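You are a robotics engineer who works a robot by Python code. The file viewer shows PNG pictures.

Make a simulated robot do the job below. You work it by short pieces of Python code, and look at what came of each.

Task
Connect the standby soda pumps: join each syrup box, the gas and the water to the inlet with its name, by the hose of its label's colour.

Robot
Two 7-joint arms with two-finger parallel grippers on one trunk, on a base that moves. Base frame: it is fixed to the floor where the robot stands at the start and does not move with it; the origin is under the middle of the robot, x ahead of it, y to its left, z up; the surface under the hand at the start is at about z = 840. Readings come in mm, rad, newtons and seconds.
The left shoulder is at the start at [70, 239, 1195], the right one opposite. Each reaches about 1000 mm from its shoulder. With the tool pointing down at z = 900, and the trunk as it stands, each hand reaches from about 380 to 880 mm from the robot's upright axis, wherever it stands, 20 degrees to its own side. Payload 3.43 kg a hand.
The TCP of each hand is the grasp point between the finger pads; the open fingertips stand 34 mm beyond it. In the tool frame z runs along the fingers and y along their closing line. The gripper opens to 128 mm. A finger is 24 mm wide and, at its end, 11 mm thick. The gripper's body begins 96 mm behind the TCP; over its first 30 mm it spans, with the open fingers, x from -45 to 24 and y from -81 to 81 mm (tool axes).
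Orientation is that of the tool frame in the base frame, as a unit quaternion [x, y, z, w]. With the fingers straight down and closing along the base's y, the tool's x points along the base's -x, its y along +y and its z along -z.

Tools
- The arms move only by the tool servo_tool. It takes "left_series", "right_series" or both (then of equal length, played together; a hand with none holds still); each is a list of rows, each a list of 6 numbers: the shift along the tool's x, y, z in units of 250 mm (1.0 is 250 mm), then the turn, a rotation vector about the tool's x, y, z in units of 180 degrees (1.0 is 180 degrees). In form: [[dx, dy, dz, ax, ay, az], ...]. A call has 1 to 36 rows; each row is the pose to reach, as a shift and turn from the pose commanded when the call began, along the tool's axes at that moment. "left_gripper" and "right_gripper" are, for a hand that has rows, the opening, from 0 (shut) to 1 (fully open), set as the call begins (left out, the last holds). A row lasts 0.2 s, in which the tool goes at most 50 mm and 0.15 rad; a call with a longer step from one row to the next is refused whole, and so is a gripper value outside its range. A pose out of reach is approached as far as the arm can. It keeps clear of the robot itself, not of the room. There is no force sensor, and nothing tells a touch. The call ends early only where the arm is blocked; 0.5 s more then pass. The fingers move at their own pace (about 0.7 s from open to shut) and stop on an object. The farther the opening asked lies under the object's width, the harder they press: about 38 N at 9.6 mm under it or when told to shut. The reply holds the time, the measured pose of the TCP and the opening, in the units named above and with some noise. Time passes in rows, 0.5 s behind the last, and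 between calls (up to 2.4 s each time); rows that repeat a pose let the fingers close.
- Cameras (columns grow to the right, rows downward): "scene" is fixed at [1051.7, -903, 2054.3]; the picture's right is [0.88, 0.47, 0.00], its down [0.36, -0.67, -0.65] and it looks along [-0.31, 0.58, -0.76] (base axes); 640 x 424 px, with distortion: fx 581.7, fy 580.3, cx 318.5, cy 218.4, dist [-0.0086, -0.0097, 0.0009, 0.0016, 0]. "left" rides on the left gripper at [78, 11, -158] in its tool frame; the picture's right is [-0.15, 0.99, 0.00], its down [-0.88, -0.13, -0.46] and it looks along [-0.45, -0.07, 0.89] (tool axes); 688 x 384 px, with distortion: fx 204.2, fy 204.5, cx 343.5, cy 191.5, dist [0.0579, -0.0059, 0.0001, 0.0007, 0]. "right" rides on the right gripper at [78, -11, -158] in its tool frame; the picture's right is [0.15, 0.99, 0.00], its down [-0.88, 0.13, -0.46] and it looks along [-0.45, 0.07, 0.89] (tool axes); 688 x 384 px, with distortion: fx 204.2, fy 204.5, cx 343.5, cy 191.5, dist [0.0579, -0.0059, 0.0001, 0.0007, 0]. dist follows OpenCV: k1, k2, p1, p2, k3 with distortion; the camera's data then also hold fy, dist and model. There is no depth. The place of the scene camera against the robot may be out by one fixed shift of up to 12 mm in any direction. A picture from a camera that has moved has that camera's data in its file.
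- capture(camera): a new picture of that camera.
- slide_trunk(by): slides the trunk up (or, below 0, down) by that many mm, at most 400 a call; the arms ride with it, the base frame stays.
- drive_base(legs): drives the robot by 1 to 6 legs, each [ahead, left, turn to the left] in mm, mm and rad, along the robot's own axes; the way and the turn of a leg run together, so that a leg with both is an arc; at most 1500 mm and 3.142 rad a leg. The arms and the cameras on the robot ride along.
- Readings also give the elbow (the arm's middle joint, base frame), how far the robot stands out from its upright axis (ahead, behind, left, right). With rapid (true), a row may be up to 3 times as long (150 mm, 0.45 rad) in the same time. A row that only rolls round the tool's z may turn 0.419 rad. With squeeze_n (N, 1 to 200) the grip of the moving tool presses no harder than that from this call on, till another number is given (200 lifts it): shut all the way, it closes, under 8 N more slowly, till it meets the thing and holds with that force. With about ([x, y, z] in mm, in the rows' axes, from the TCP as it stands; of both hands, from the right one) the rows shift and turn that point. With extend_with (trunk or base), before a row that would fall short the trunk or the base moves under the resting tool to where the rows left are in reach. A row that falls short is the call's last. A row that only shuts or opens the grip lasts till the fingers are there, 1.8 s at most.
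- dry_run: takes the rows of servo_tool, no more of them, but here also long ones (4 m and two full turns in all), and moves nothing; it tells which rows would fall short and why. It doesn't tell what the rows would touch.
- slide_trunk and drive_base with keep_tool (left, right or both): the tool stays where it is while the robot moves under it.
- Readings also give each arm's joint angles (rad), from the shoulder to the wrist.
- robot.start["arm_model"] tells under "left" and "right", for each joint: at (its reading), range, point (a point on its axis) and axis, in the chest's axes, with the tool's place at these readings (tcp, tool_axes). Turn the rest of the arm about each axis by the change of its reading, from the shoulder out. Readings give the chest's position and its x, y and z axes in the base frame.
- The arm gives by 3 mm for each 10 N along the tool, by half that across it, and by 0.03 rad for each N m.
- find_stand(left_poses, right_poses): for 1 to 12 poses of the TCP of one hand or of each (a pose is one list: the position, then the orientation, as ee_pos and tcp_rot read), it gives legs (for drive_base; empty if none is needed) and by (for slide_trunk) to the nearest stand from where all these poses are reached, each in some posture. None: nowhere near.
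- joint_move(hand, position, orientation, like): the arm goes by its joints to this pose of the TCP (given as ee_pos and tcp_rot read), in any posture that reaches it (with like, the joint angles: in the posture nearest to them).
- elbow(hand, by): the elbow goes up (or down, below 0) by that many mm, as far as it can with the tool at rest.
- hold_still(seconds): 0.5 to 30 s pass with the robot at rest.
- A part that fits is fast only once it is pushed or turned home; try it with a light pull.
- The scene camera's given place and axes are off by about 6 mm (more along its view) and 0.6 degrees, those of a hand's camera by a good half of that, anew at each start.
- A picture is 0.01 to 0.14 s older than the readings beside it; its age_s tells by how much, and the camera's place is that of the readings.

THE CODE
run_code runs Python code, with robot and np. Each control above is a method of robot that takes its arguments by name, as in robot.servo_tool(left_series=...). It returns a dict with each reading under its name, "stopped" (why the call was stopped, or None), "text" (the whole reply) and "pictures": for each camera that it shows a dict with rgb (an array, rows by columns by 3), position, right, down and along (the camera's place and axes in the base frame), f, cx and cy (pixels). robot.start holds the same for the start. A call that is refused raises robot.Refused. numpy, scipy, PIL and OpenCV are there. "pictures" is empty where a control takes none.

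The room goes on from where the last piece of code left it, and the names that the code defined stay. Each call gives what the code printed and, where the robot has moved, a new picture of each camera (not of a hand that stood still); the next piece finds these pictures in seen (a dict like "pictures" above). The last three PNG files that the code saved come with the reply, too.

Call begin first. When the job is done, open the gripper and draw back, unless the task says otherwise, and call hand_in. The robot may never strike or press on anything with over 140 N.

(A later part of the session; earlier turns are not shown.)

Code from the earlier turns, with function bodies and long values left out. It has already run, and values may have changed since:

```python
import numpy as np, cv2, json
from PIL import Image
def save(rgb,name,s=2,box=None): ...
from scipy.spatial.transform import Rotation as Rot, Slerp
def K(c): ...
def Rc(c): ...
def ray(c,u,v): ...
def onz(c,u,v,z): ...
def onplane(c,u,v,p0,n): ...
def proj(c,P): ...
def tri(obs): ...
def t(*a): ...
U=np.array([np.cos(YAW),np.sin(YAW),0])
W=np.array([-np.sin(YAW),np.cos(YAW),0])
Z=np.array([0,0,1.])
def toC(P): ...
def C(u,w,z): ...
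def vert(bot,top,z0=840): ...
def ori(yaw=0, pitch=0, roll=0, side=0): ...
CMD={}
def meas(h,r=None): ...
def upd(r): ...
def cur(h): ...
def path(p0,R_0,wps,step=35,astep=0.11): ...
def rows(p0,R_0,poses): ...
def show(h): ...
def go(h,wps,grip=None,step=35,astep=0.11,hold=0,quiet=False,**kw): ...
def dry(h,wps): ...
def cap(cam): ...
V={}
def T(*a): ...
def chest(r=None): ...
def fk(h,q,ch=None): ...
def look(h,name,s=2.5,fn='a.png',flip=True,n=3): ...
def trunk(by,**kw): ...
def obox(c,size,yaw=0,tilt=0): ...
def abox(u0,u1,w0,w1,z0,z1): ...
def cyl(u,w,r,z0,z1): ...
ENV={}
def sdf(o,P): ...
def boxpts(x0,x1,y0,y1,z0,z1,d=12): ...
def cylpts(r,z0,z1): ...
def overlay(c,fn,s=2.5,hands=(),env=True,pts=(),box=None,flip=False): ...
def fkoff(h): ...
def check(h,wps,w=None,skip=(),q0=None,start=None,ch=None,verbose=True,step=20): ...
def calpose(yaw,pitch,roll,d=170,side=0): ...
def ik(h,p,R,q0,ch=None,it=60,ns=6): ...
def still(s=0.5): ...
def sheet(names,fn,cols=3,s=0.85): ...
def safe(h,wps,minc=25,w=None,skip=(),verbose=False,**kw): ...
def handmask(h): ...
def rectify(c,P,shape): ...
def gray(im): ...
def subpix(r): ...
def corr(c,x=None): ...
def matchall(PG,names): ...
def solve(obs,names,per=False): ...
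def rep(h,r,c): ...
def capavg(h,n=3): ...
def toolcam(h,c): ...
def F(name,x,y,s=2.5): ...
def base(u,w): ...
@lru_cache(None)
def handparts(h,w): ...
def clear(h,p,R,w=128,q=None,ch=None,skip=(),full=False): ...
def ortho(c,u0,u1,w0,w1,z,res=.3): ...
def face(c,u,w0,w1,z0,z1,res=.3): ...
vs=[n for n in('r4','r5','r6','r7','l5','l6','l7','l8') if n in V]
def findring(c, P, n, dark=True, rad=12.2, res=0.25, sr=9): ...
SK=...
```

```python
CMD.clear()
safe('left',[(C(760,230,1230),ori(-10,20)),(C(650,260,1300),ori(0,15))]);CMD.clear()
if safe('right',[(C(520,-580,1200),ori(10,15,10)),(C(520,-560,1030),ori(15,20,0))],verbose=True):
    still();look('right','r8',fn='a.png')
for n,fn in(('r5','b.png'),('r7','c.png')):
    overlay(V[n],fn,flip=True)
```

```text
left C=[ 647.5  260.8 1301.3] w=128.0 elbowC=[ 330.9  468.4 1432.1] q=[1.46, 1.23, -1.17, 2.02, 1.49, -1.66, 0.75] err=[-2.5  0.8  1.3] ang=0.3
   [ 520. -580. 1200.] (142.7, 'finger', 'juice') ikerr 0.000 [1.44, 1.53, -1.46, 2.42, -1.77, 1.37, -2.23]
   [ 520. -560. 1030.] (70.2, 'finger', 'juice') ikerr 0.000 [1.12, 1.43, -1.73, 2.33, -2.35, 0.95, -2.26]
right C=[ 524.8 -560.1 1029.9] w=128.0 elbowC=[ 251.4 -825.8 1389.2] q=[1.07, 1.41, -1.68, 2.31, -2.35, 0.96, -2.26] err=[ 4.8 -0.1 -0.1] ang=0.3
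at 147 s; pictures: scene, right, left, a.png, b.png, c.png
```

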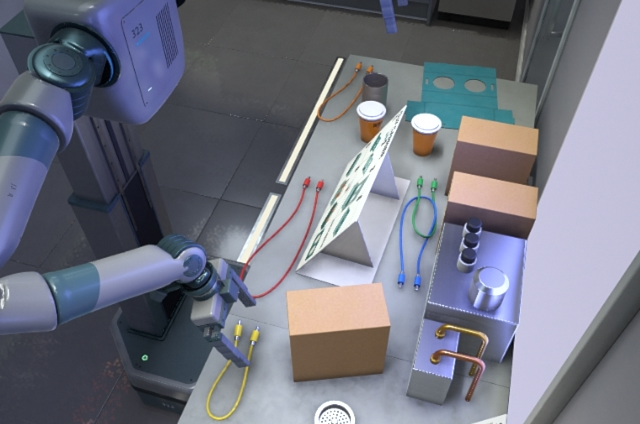

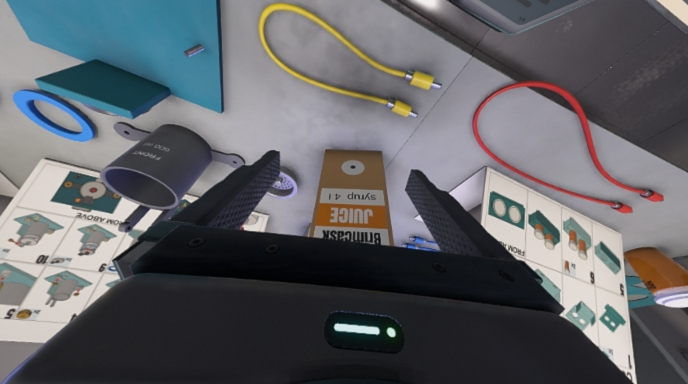

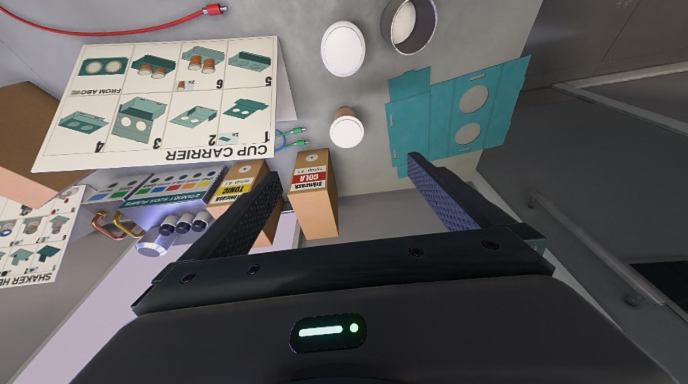

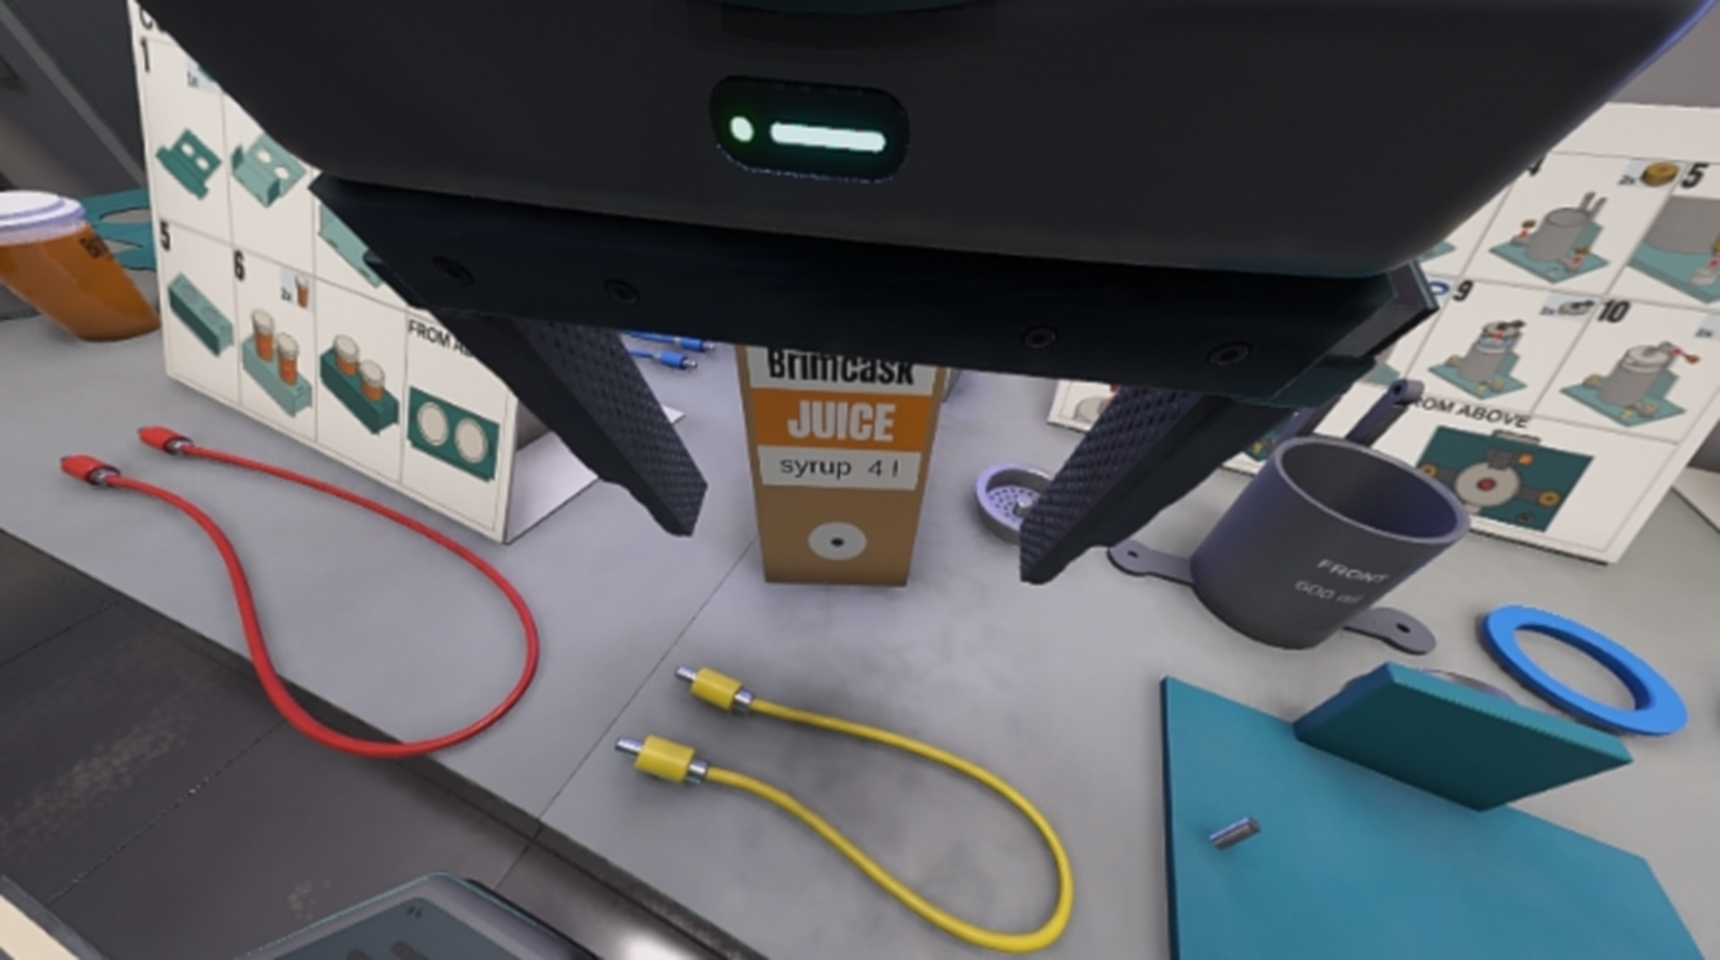

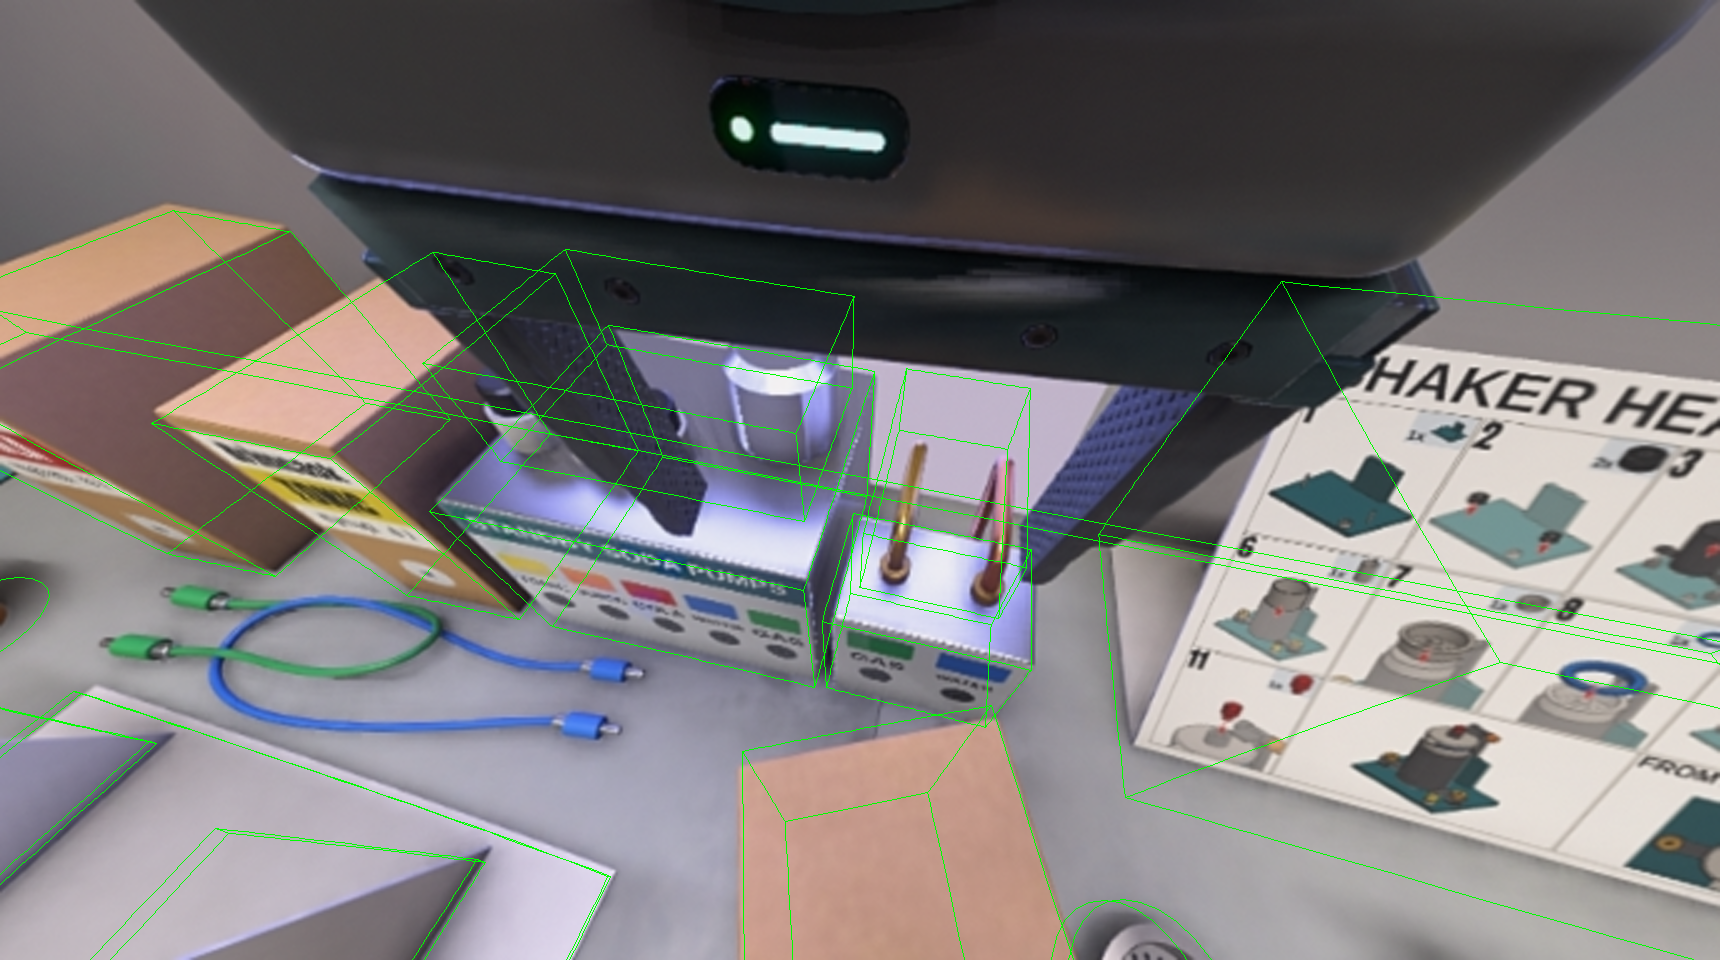

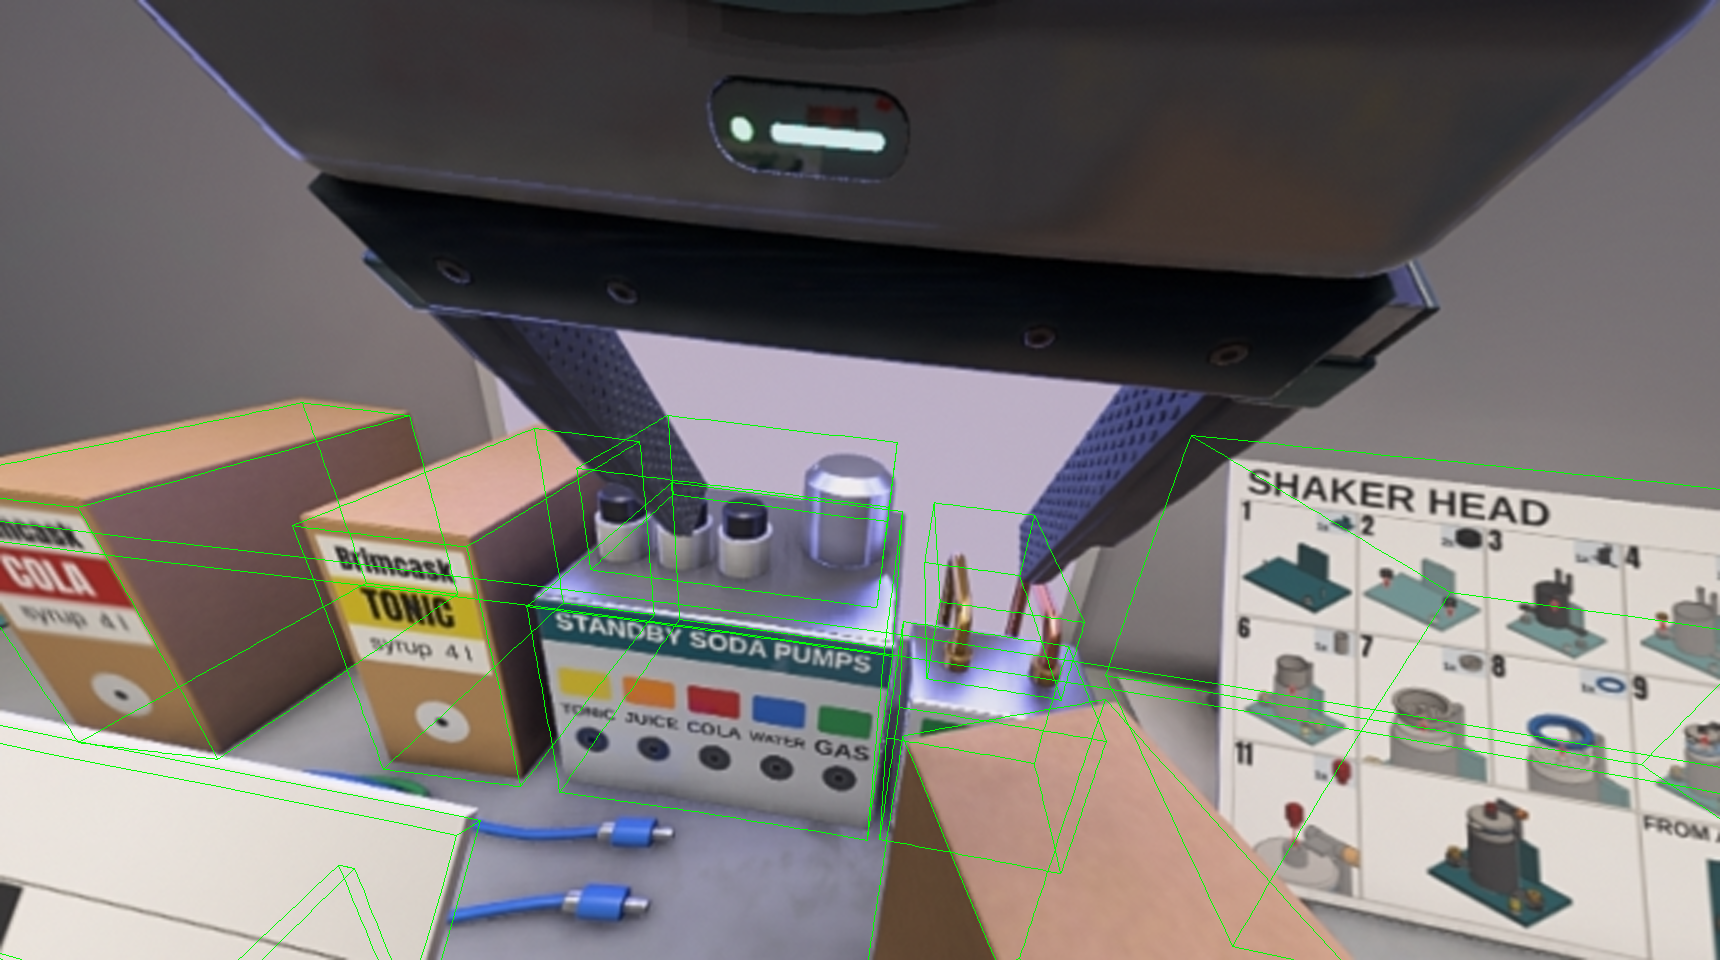

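```python
def T(*a):
    P,e=tri([F(*x) for x in a]);return toC(P),e
def Pz(n,x,y,z): return toC(onz(*F(n,x,y),z))
print('juice BR top',T(('r5',997,718),('r7',1115,701),('r4',1617,586)))
print('juice BL top',T(('r5',741,764),('r7',908,736),('r4',1247,676)))
print('juice BL bot',Pz('r4',1017,751,840),'FL',Pz('r8',765,582,840),'FR',Pz('r8',908,587,840))
print('sign TR',T(('r7',477,810),('r2',478,520),('r1',560,826)),'TL',T(('l5',1097,623),('l1',1089,737),('l3',1176,527)))
print('tonic TFL',T(('r5',157,410),('r7',300,516),('r4',147,250)),'TFR',T(('r5',335,450),('r7',470,545)),'TBL',T(('r7',537,428),('r1',556,437)))
print('cola TBL',T(('r5',168,205),('r7',300,400),('l5',683,375)),'TBR',T(('r5',290,229),('r7',410,412)),'TFL',T(('l5',762,526),('l6',283,399)),'TFR',T(('l5',925,460),('r7',82,503)))
print('pump TFL',T(('r5',437,501),('r7',535,598),('l6',1274,330)))
print('pipe base gas',T(('r5',895,572),('r7',957,660)),'water',T(('r5',986,595),('r7',1046,672),('r4',1297,448)))
print('head3 top',T(('r7',744,503),('r1',749,524),('l1',1432,465)),'dome',T(('r7',849,466),('r1',843,481),('l1',1461,407)))
print('sign2 BL',T(('r5',1133,746),('r4',1400,628)))
print('pipe bend', toC(onplane(*F('r2',890,525),SK['water'],W)),toC(onplane(*F('l1',1703,492),SK['water'],W)),toC(onplane(*F('l1',1590,457),SK['water'],W)))
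```

```text
juice BR top (array([ 814. , -488.3, 1050.2]), [0.3, 0.6, 0.6])
juice BL top (array([ 776.2, -394. , 1049.8]), [0.6, 1.1, 0.9])
juice BL bot [ 775.6 -394.9  840. ] FL [ 592.6 -468.4  840. ] FR [ 632.  -565.7  840. ]
sign TR (array([ 692.2, -292.2, 1105.6]), [1.2, 1.3, 0.1]) TL (array([ 723.9,  126. , 1104.6]), [0.8, 0.6, 1.3])
tonic TFL (array([ 877.5,  -19.7, 1048.5]), [0.1, 0.1, 0.1]) TFR (array([ 876.9, -122. , 1043.5]), [0.9, 0.9]) TBL (array([1062.8,  -32.4, 1050.4]), [0.5, 0.5])
cola TBL (array([1064.3,  195.4, 1046.6]), [3.5, 1.9, 5.4]) TBR (array([1063.9,   89. , 1049.9]), [0.7, 0.7]) TFL (array([ 868. ,  196.2, 1050.3]), [0.0, 0.0]) TFR (array([ 867.3,   93. , 1049.1]), [2.2, 2.2])
pump TFL (array([ 879.2, -156. , 1008.1]), [1.6, 1.1, 2.6])
pipe base gas (array([ 911.7, -435.3,  975.4]), [0.3, 0.3]) water (array([ 910.1, -494.1,  977. ]), [1.6, 1.5, 1.4])
head3 top (array([ 941.5, -272.3, 1059.7]), [1.4, 1.8, 0.4]) dome (array([ 989.4, -340.3, 1081.7]), [1.6, 0.1, 1.7])
sign2 BL (array([ 883.5, -631.3,  847.7]), [0.1, 0.1])
pipe bend [ 962.1 -494.3 1013.7] [ 926.6 -494.3 1011.9] [ 991.9 -494.3 1013.2]
at 147 s; pictures: none, as the robot has not moved
```

```python
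ENV['cola']=obox((965,143.5,945),(198,104,210),-.6)
ENV['tonic']=obox((973.4,-74.6,945),(198,104,210),-.5)
ENV['pump']=obox((973,-273.6,925),(196,231,170),-.48)
ENV['man']=obox((914,-464.7,904),(80.5,130,128),-.48)
ENV['heads']=abox(921,962,-294,-162,1010,1062)
ENV['dome']=cyl(989,-340,38,1010,1084)
ENV['pipes']=abox(903,1050,-442,-427,966,1020)
ENV['pipes2']=abox(903,1050,-502,-487,966,1020)
J0=(703.7,-479.2)
def setjuice(u,w,yaw=22.5): ENV['juice']=obox((u,w,945),(198,104,210),yaw)
setjuice(*J0)
ENV['sign']=obox((634,-77.5,974),(5,421,301),-4.35,29.6)
ENV['signbase']=obox((648,-76,841.5),(203,421,3),-4.35)
ENV['supR']=obox((675,-208,930),(104,6,180),-4.35)
ENV['supL']=obox((695,50,930),(104,6,180),-4.35)
ENV['sign2']=obox((958,-842,974),(5,421,301),0,29.6)
ENV['plate']=abox(470,640,-900,-715,840,850)
ENV['plate2']=abox(590,640,-900,-770,840,960)
ENV['shaker']=cyl(728,-790,50,840,995)
SY={k:-.48 for k in SK};SY['cola']=-.6
ZG=28.5
def gpose(P,yaw,pitch,flip,side=0,xg=0):
    R=ori(yaw,pitch,flip,side);return (np.array(P)-R@np.array([xg,0,ZG]),R)
def dirv(yaw): return np.cos(np.radians(yaw))*U+np.sin(np.radians(yaw))*W
def sockclear(k,pitch,flip,side):
    d=dirv(SY[k]);res=[]
    for back,up in((13.5,0),(31,0),(33,40),(33,80),(33,130)):
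        p,R=gpose(SK[k]-back*d+up*Z,SY[k],pitch,flip,side)
        res.append(clear('left',p,R,22,skip=[('finger',n) for n in('pump','man','cola','tonic')]))
    return min(res)
for shift in(0,40):
    setjuice(J0[0]-shift,J0[1])
    for k in (SK if shift==0 else ('iG','gas','water')):
        for flip in(0,180):
            b=sorted([(sockclear(k,p,flip,s),p,s) for p in(-5,0,5,8,11,14,18,22) for s in(-30,-15,0,15,30,45)],reverse=True)
            b0=[x for x in b if x[2]==0]
            print(shift,k,flip,b[0],' upright:',b0[0])
setjuice(*J0)
overlay(V['r7'],'a.png',flip=True);overlay(V['l5'],'b.png',flip=True)
```

```text
0 cola 0 ((16.3, 'body', 'cola'), 22, -15)  upright: ((-2.1, 'cam', 'sign'), 18, 0)
0 cola 180 ((23.1, 'body', 'cup2'), 18, -15)  upright: ((13.6, 'wrist', 'sign'), 14, 0)
0 tonic 0 ((-2.0, 'body', 'tonic'), 14, 30)  upright: ((-2.3, 'cam', 'sign'), 18, 0)
0 tonic 180 ((19.3, 'body', 'tonic'), 14, 15)  upright: ((19.3, 'body', 'tonic'), 14, 0)
0 iT 0 ((3.5, 'body', 'tonic'), 8, 0)  upright: ((3.5, 'body', 'tonic'), 8, 0)
0 iT 180 ((19.3, 'wrist', 'sign'), 18, 0)  upright: ((19.3, 'wrist', 'sign'), 18, 0)
0 iJ 0 ((7.6, 'body', 'pump'), 8, 0)  upright: ((7.6, 'body', 'pump'), 8, 0)
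0 iJ 180 ((21.9, 'wrist', 'sign'), 18, 15)  upright: ((21.9, 'wrist', 'sign'), 18, 0)
0 iC 0 ((8.9, 'cam', 'sign'), 11, 0)  upright: ((8.9, 'cam', 'sign'), 11, 0)
0 iC 180 ((24.7, 'wrist', 'sign'), 18, 0)  upright: ((24.7, 'wrist', 'sign'), 18, 0)
0 iW 0 ((9.9, 'body', 'pump'), 11, 0)  upright: ((9.9, 'body', 'pump'), 11, 0)
0 iW 180 ((19.5, 'wrist', 'sign'), 18, -15)  upright: ((14.3, 'body', 'juice'), 11, 0)
0 iG 0 ((6.5, 'body', 'pump'), 5, 0)  upright: ((6.5, 'body', 'pump'), 5, 0)
0 iG 180 ((12.4, 'body', 'pump'), 11, -15)  upright: ((6.3, 'cam', 'dome'), 5, 0)
0 gas 0 ((0.8, 'body', 'juice'), 0, 45)  upright: ((-4.5, 'body', 'pipes'), 0, 0)
0 gas 180 ((2.1, 'body', 'pump'), -5, 0)  upright: ((2.1, 'body', 'pump'), -5, 0)
0 water 0 ((13.7, 'finger', 'juice'), -5, 45)  upright: ((-4.0, 'body', 'pipes2'), 0, 0)
0 water 180 ((11.7, 'finger', 'juice'), 5, 45)  upright: ((-4.9, 'body', 'juice'), -5, 0)
40 iG 0 ((7.9, 'cam', 'juice'), 11, 0)  upright: ((7.9, 'cam', 'juice'), 11, 0)
40 iG 180 ((22.3, 'wrist', 'sign'), 18, -15)  upright: ((20.3, 'body', 'pump'), 14, 0)
40 gas 0 ((9.0, 'cam', 'juice'), 8, 0)  upright: ((9.0, 'cam', 'juice'), 8, 0)
40 gas 180 ((17.5, 'body', 'pipes'), 0, 15)  upright: ((9.1, 'body', 'pump'), 8, 0)
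40 water 0 ((30.8, 'body', 'pipes2'), 5, 30)  upright: ((8.9, 'cam', 'juice'), 8, 0)
40 water 180 ((30.8, 'body', 'pipes2'), 5, 30)  upright: ((17.5, 'body', 'pipes'), 0, 0)
at 147 s; pictures: a.png, b.png
```

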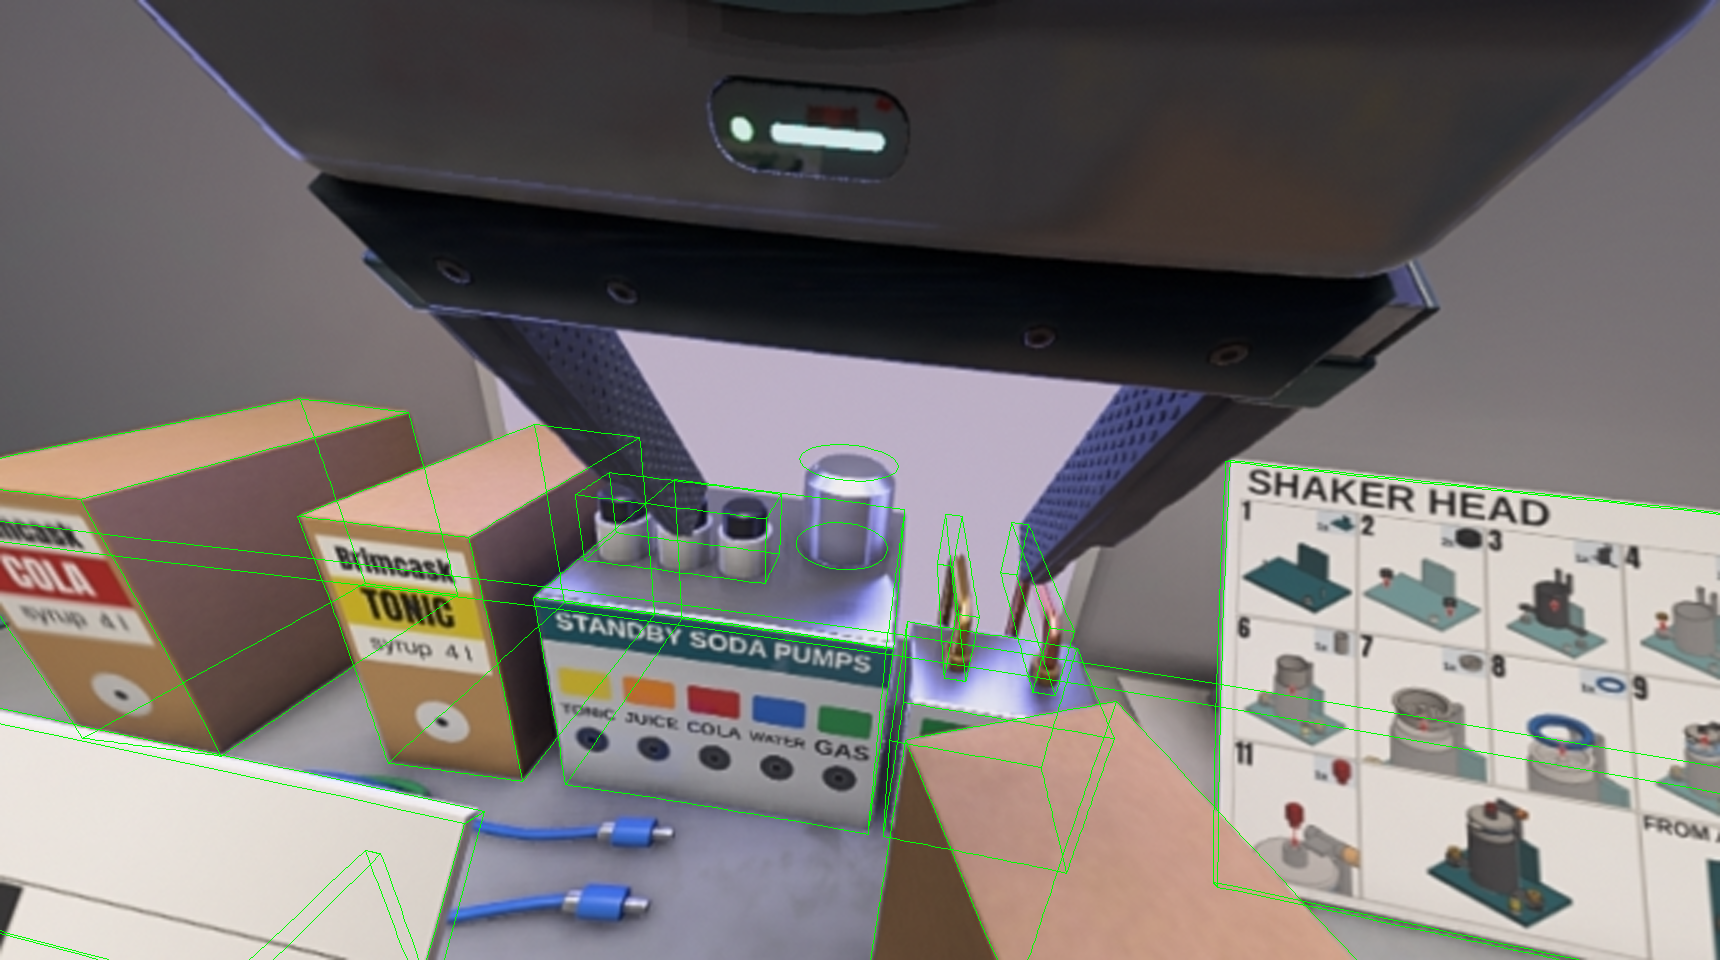

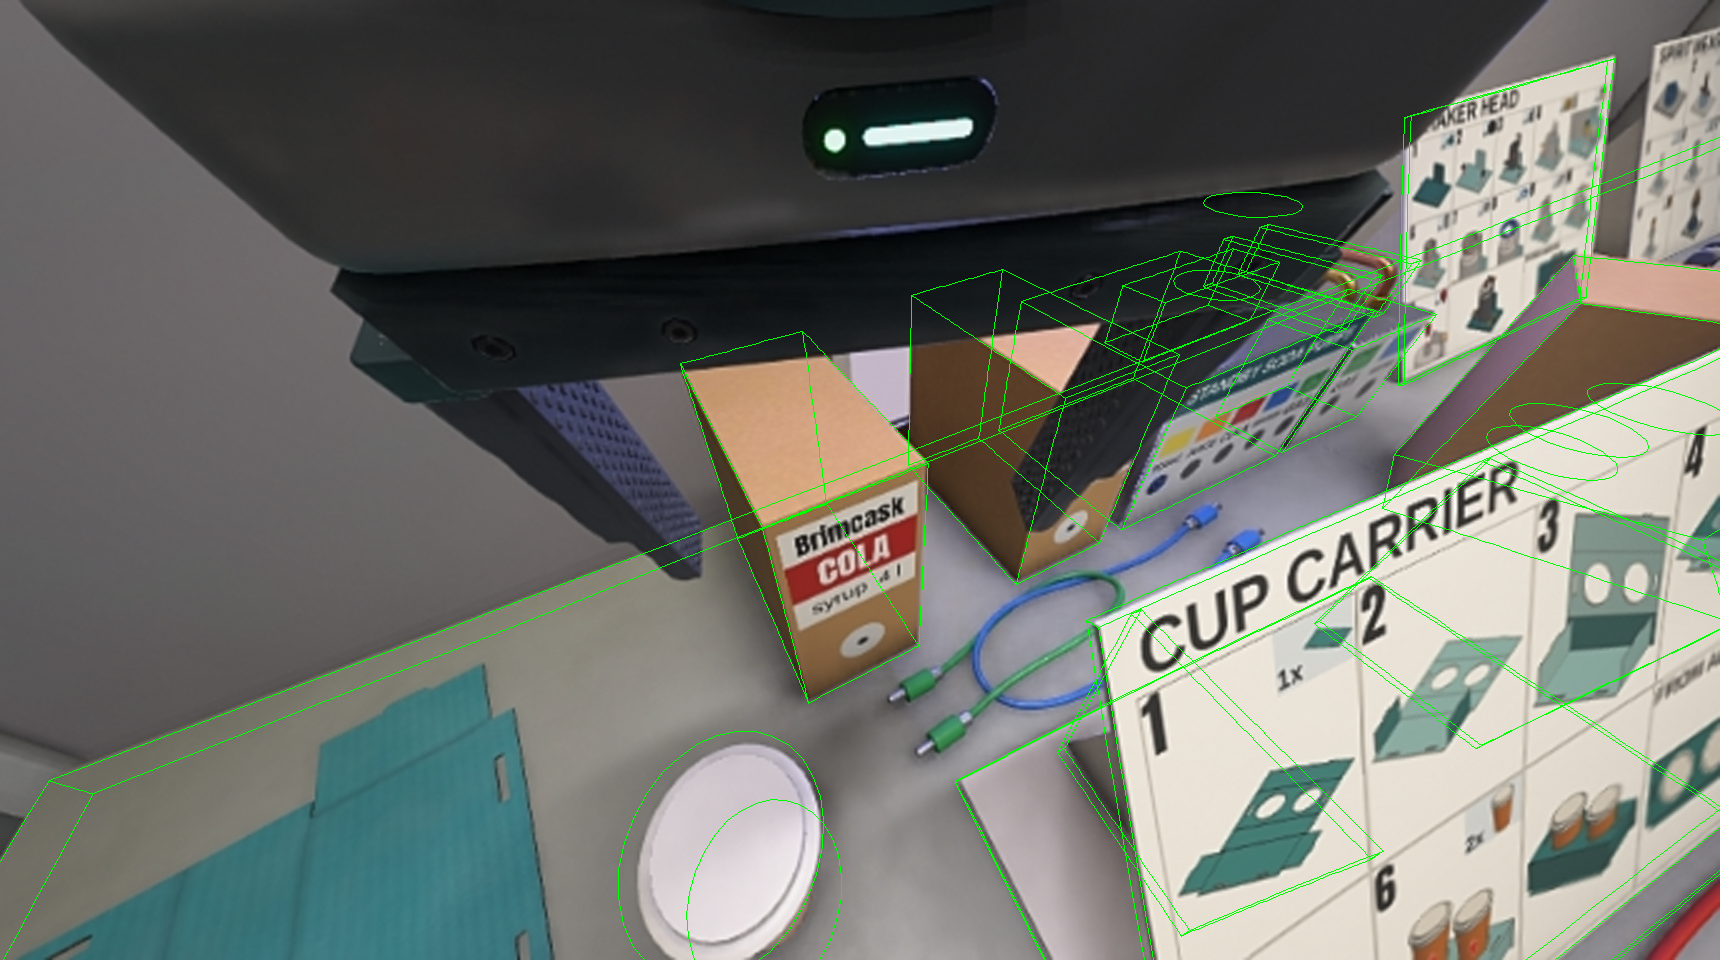

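```python
def fine(h,p,R,n=2,tol=.6,**kw):
    # correct what is left between the pose read and the pose wanted (free air only)
    for i in range(n):
        pm,Rm=meas(h)
        if np.linalg.norm(pm-p)<tol and np.linalg.norm(Rot.from_matrix(Rm.T@R).as_rotvec())<.004: break
        CMD.pop(h,None);go(h,(p,R),quiet=True,hold=1,**kw)
    CMD[h]=(np.array(p,float),R)
CMD.clear()
Rj=ori(22.5,0,180)
ok=safe('right',[(C(520,-560,1200),ori(15,10,0)),(C(600,-520,1200),ori(15,0,90)),(C(*J0,1130),Rj)],verbose=True)
if ok:
    fine('right',C(*J0,1130),Rj);show('right');still()
    c=look('right','r9',fn=None);overlay(c,'a.png',pts=[np.array([C(*J0,1050)+s*64*Rj[:,1] for s in(-1,1)])])
```

```text
[ 520. -560. 1200.] (66.8, 'finger', 'juice') ikerr 0.000 [1.42, 1.44, -1.44, 2.39, -1.71, 1.44, -2.44]
   [ 600. -520. 1200.] (116.0, 'finger', 'juice') ikerr 0.000 [1.44, 1.12, -1.42, 2.1, -1.6, 1.63, -0.86]
   [ 703.7 -479.2 1130. ] (47.5, 'finger', 'juice') ikerr 0.000 [1.34, 0.88, -1.44, 1.75, -1.72, 1.55, 0.48]
right C=[ 701.1 -477.5 1130.1] w=128.0 elbowC=[ 456.2 -715.7 1382.6] q=[1.37, 0.89, -1.46, 1.77, -1.71, 1.54, 0.49] err=[-2.6  1.7  0.1] ang=0.2
right C=[ 703.8 -479.  1129.5] w=128.0 elbowC=[ 460.1 -716.4 1381.5] q=[1.36, 0.89, -1.46, 1.76, -1.71, 1.54, 0.48] err=[ 0.1  0.2 -0.5] ang=0.2
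at 157 s; pictures: scene, right, a.png
```

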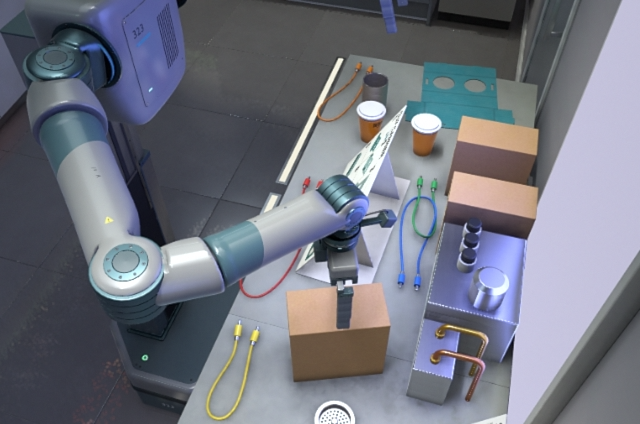

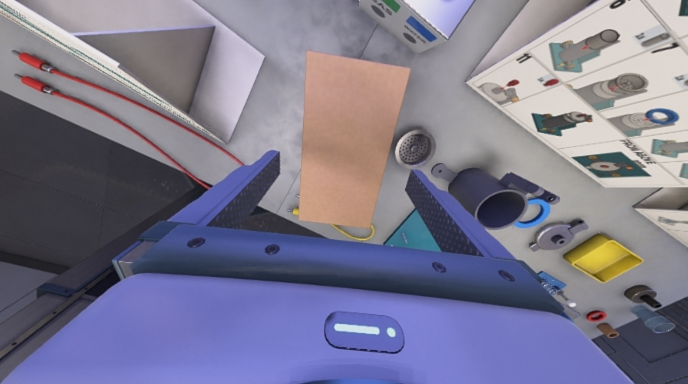

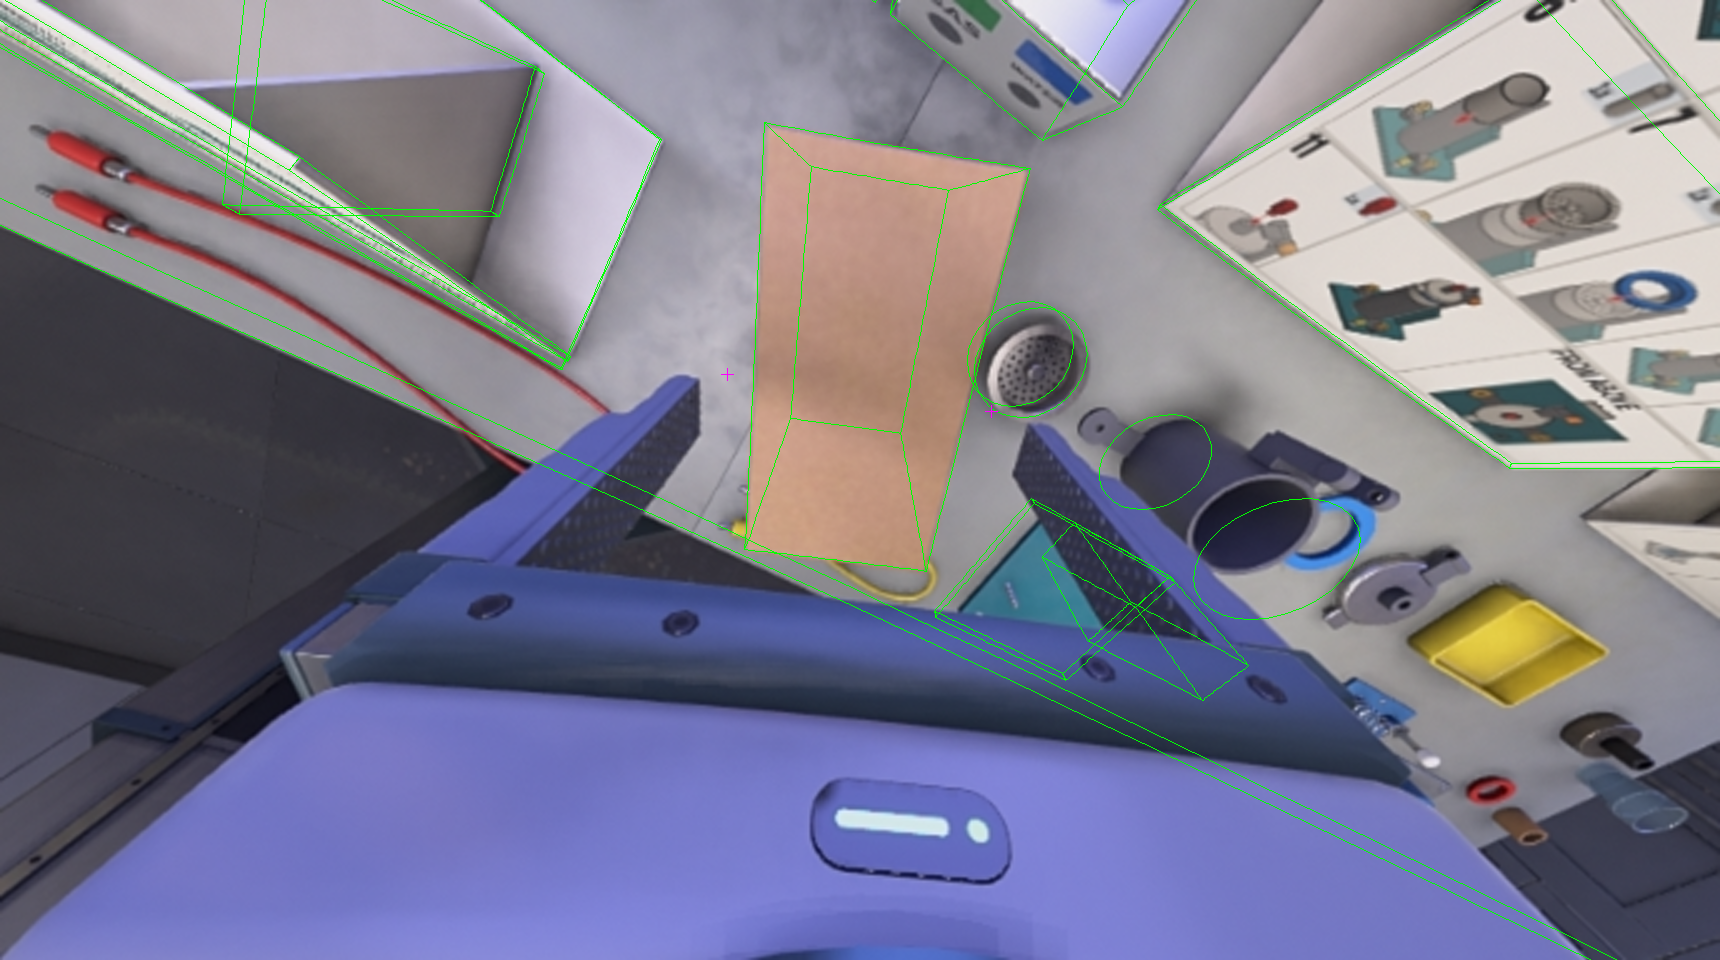

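```python
SC0=capavg('scene',4)
if safe('right',(C(*J0,972),Rj),minc=8,step=25):
    fine('right',C(*J0,972),Rj)
    go('right',(C(*J0,972),Rj),grip=0.0,hold=4)
    for i in range(1,5):
        go('right',(C(J0[0]-3*i,J0[1],972),Rj),hold=1)
        e=toC(meas('right')[0]-CMD['right'][0])
        if e[0]>7: break
```

```text
right C=[ 706.1 -478.3  971.4] w=128.0 elbowC=[ 460.3 -691.4 1310.3] q=[1.16, 0.81, -1.55, 1.59, -1.87, 1.3, 0.43] err=[ 2.4  0.9 -0.6] ang=0.2
right C=[ 702.9 -479.   973.6] w=104.1 elbowC=[ 459.5 -697.6 1309.7] q=[1.16, 0.82, -1.55, 1.61, -1.88, 1.29, 0.44] err=[-0.8  0.2  1.6] ang=0.3
right C=[ 702.9 -479.   973.6] w=104.1 elbowC=[ 458.1 -697.  1308.4] q=[1.15, 0.82, -1.55, 1.62, -1.88, 1.29, 0.44] err=[2.2 0.2 1.6] ang=0.6
right C=[ 702.  -478.7  973.7] w=103.8 elbowC=[ 456.6 -699.8 1309.1] q=[1.15, 0.83, -1.55, 1.62, -1.88, 1.29, 0.45] err=[4.3 0.5 1.7] ang=0.5
right C=[ 696.5 -478.7  973. ] w=104.0 elbowC=[ 451.4 -700.3 1310.5] q=[1.15, 0.83, -1.55, 1.64, -1.88, 1.29, 0.46] err=[1.8 0.5 1. ] ang=0.4
right C=[ 695.3 -478.3  974. ] w=103.7 elbowC=[ 453.5 -701.5 1311.9] q=[1.15, 0.83, -1.55, 1.64, -1.88, 1.3, 0.45] err=[3.6 0.9 2. ] ang=0.4
at 166 s; pictures: scene, right
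```

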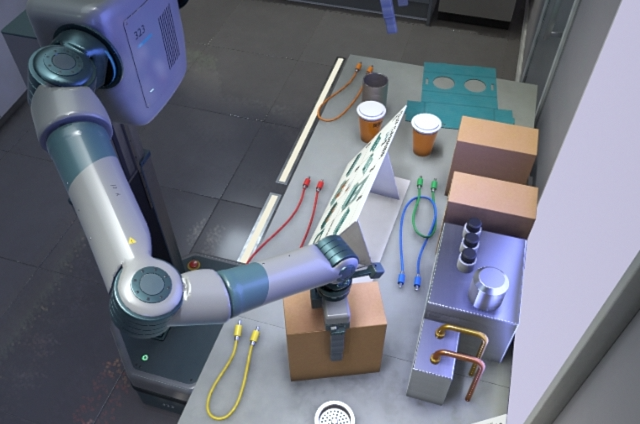

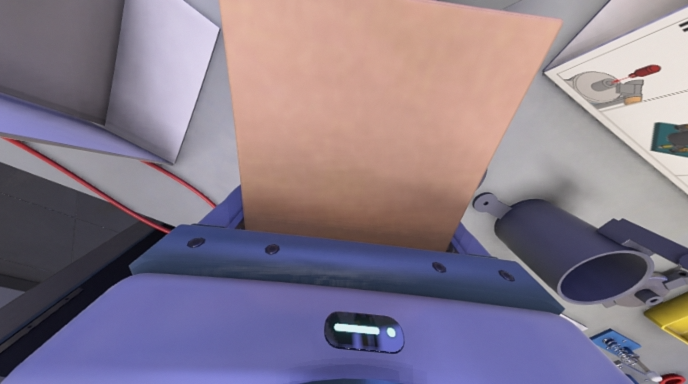

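```python
go('right',(C(J0[0]-38,J0[1],973),Rj),step=4,hold=1)
u=toC(meas('right')[0])[0]
if u>664.5: go('right',(C(J0[0]-38-(u-663.5),J0[1],973),Rj),step=2,hold=1)
pm=meas('right')[0]
go('right',(pm,Rj),hold=1)
go('right',(pm,Rj),grip=1.0,hold=3)
u,w,_=toC(meas('right')[0]);setjuice(u,w)
CMD.clear()
if safe('right',(C(u,w,1130),Rj),minc=8,step=25):
    still();c=look('right','r10',fn=None);overlay(c,'a.png')
```

```text
right C=[ 668.4 -478.9  973.1] w=103.9 elbowC=[ 443.2 -712.6 1311.7] q=[1.14, 0.87, -1.56, 1.72, -1.9, 1.31, 0.5] err=[2.7 0.3 0.1] ang=0.6
right C=[ 663.5 -480.8  973.3] w=103.8 elbowC=[ 437.9 -714.4 1311.1] q=[1.13, 0.88, -1.56, 1.74, -1.91, 1.31, 0.53] err=[ 2.7 -1.6  0.3] ang=0.7
right C=[ 663.2 -480.9  973.1] w=104.2 elbowC=[ 437.9 -714.4 1311.1] q=[1.13, 0.88, -1.56, 1.74, -1.92, 1.3, 0.52] err=[-0.2 -0.1 -0.2] ang=0.4
right C=[ 662.4 -480.8  974.8] w=128.2 elbowC=[ 436.4 -717.4 1312.7] q=[1.13, 0.89, -1.56, 1.75, -1.91, 1.3, 0.51] err=[-1.   0.   1.5] ang=0.5
right C=[ 662.9 -481.5 1129.7] w=128.2 elbowC=[ 436.1 -734.2 1382.4] q=[1.35, 0.95, -1.46, 1.9, -1.71, 1.54, 0.56] err=[ 0.5 -0.7 -0.3] ang=0.2
at 173 s; pictures: scene, right, a.png
```

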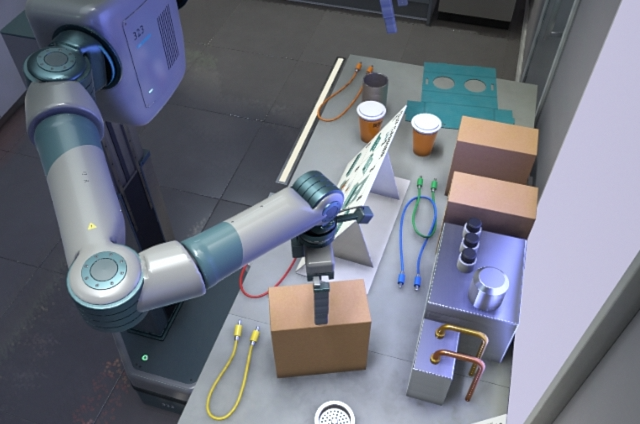

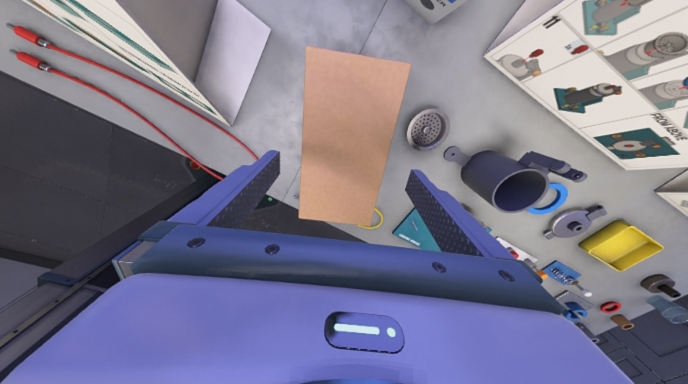

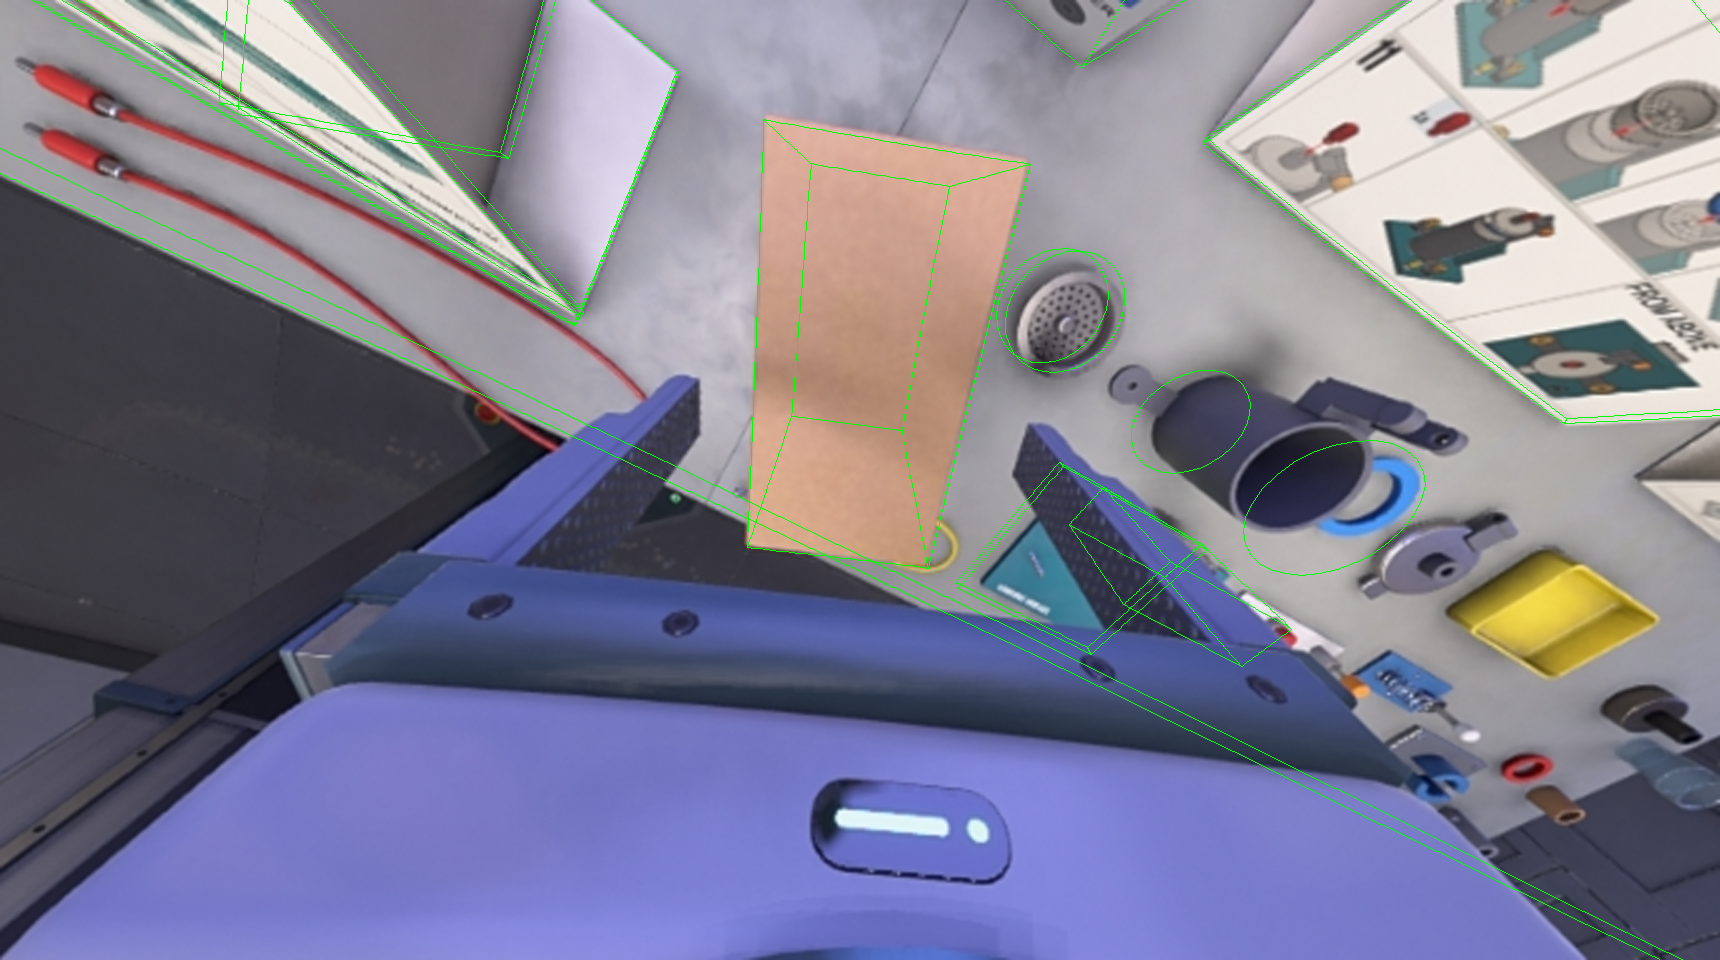

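```python
setjuice(664,-480.5)
for k in('iG','gas','water','iW'):
    print(k,[(p,s,sockclear(k,p,180,s)) for p in(0,4,8,12) for s in(-10,0,10,20) if sockclear(k,p,180,s)[0]>14])
CMD.clear()
safe('right',(C(640,-520,1280),ori(10,10,180)))
def elbow(h,by):
    r=upd(robot.elbow(hand=h,by=by));CMD.pop(h,None);print(r['stopped'],[l for l in r['text'].split('\n') if 'elbow' in l and ':' not in l[:14]]);show(h)
CMD.clear()
PA=C(790.5,117,848.5)
hov=gpose(PA+270*Z,91,12,180)
if safe('left',[(C(700,200,1280),ori(40,10,90)),(hov[0]+80*Z,hov[1]),hov],grip=26/128,w=26,verbose=True):
    elbow('left',150)
    print(check('left',[gpose(PA+100*Z,91,12,180),gpose(PA,91,12,180)],skip=[('finger','table')]))
```

```text
iG [(12, -10, (14.6, 'body', 'pump')), (12, 0, (16.3, 'body', 'pump')), (12, 10, (15.5, 'body', 'pump'))]
gas [(0, 10, (14.7, 'body', 'pump')), (0, 20, (17.7, 'body', 'pipes'))]
water [(0, -10, (15.6, 'body', 'pump')), (0, 0, (17.5, 'body', 'pipes')), (0, 10, (18.0, 'body', 'pipes2')), (0, 20, (18.2, 'body', 'pipes2')), (4, 20, (23.7, 'body', 'juice')), (8, 20, (19.1, 'body', 'juice'))]
iW [(12, -10, (14.7, 'body', 'pump')), (12, 0, (16.5, 'body', 'pump')), (12, 10, (14.7, 'body', 'pump')), (12, 20, (14.7, 'body', 'pump'))]
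right C=[ 639.3 -519.6 1281.6] w=128.2 elbowC=[ 381.2 -780.9 1441.5] q=[1.54, 1.13, -1.31, 2.08, -1.6, 1.65, 0.77] err=[-0.7  0.4  1.6] ang=0.4
   [ 700.  200. 1280.] (148.6, 'finger', 'sign') ikerr 0.000 [1.6, 0.97, -1.41, 1.86, 1.46, -1.75, -0.02]
   [ 790.6  111.1 1226.4] (96.3, 'finger', 'sign') ikerr 0.000 [1.63, 0.6, -1.63, 1.43, 1.49, -1.71, -0.74]
   [ 790.6  111.1 1146.4] (41.7, 'finger', 'sign') ikerr 0.000 [1.53, 0.59, -1.67, 1.42, 1.42, -1.6, -0.72]
left C=[ 790.4  113.6 1145.2] w=25.8 elbowC=[ 533.8  287.7 1394.9] q=[1.45, 0.6, -1.54, 1.42, 1.34, -1.68, -0.74] err=[-0.2  2.5 -1.2] ang=0.3
None []
left C=[ 791.6  112.2 1144. ] w=25.8 elbowC=[ 548.5  232.1 1546.9] q=[1.92, 0.42, -2.4, 1.42, 1.89, -1.14, -0.76]
   [790.6 111.1 976.4] (-0.6, 'body', 'sign') ikerr 0.000 [1.56, 0.42, -2.25, 1.25, 1.64, -1.07, -0.71]
   [790.6 111.1 876.4] (-1.0, 'body', 'sign') ikerr 0.000 [1.36, 0.34, -2.24, 1.02, 1.62, -0.98, -0.78]
((-1.0, 'body', 'sign'), np.float64(1.2889091663474066e-09), array([ 1.4,  0.3, -2.2,  1. ,  1.6, -1. , -0.8]))
at 182 s; pictures: scene, right, left
```

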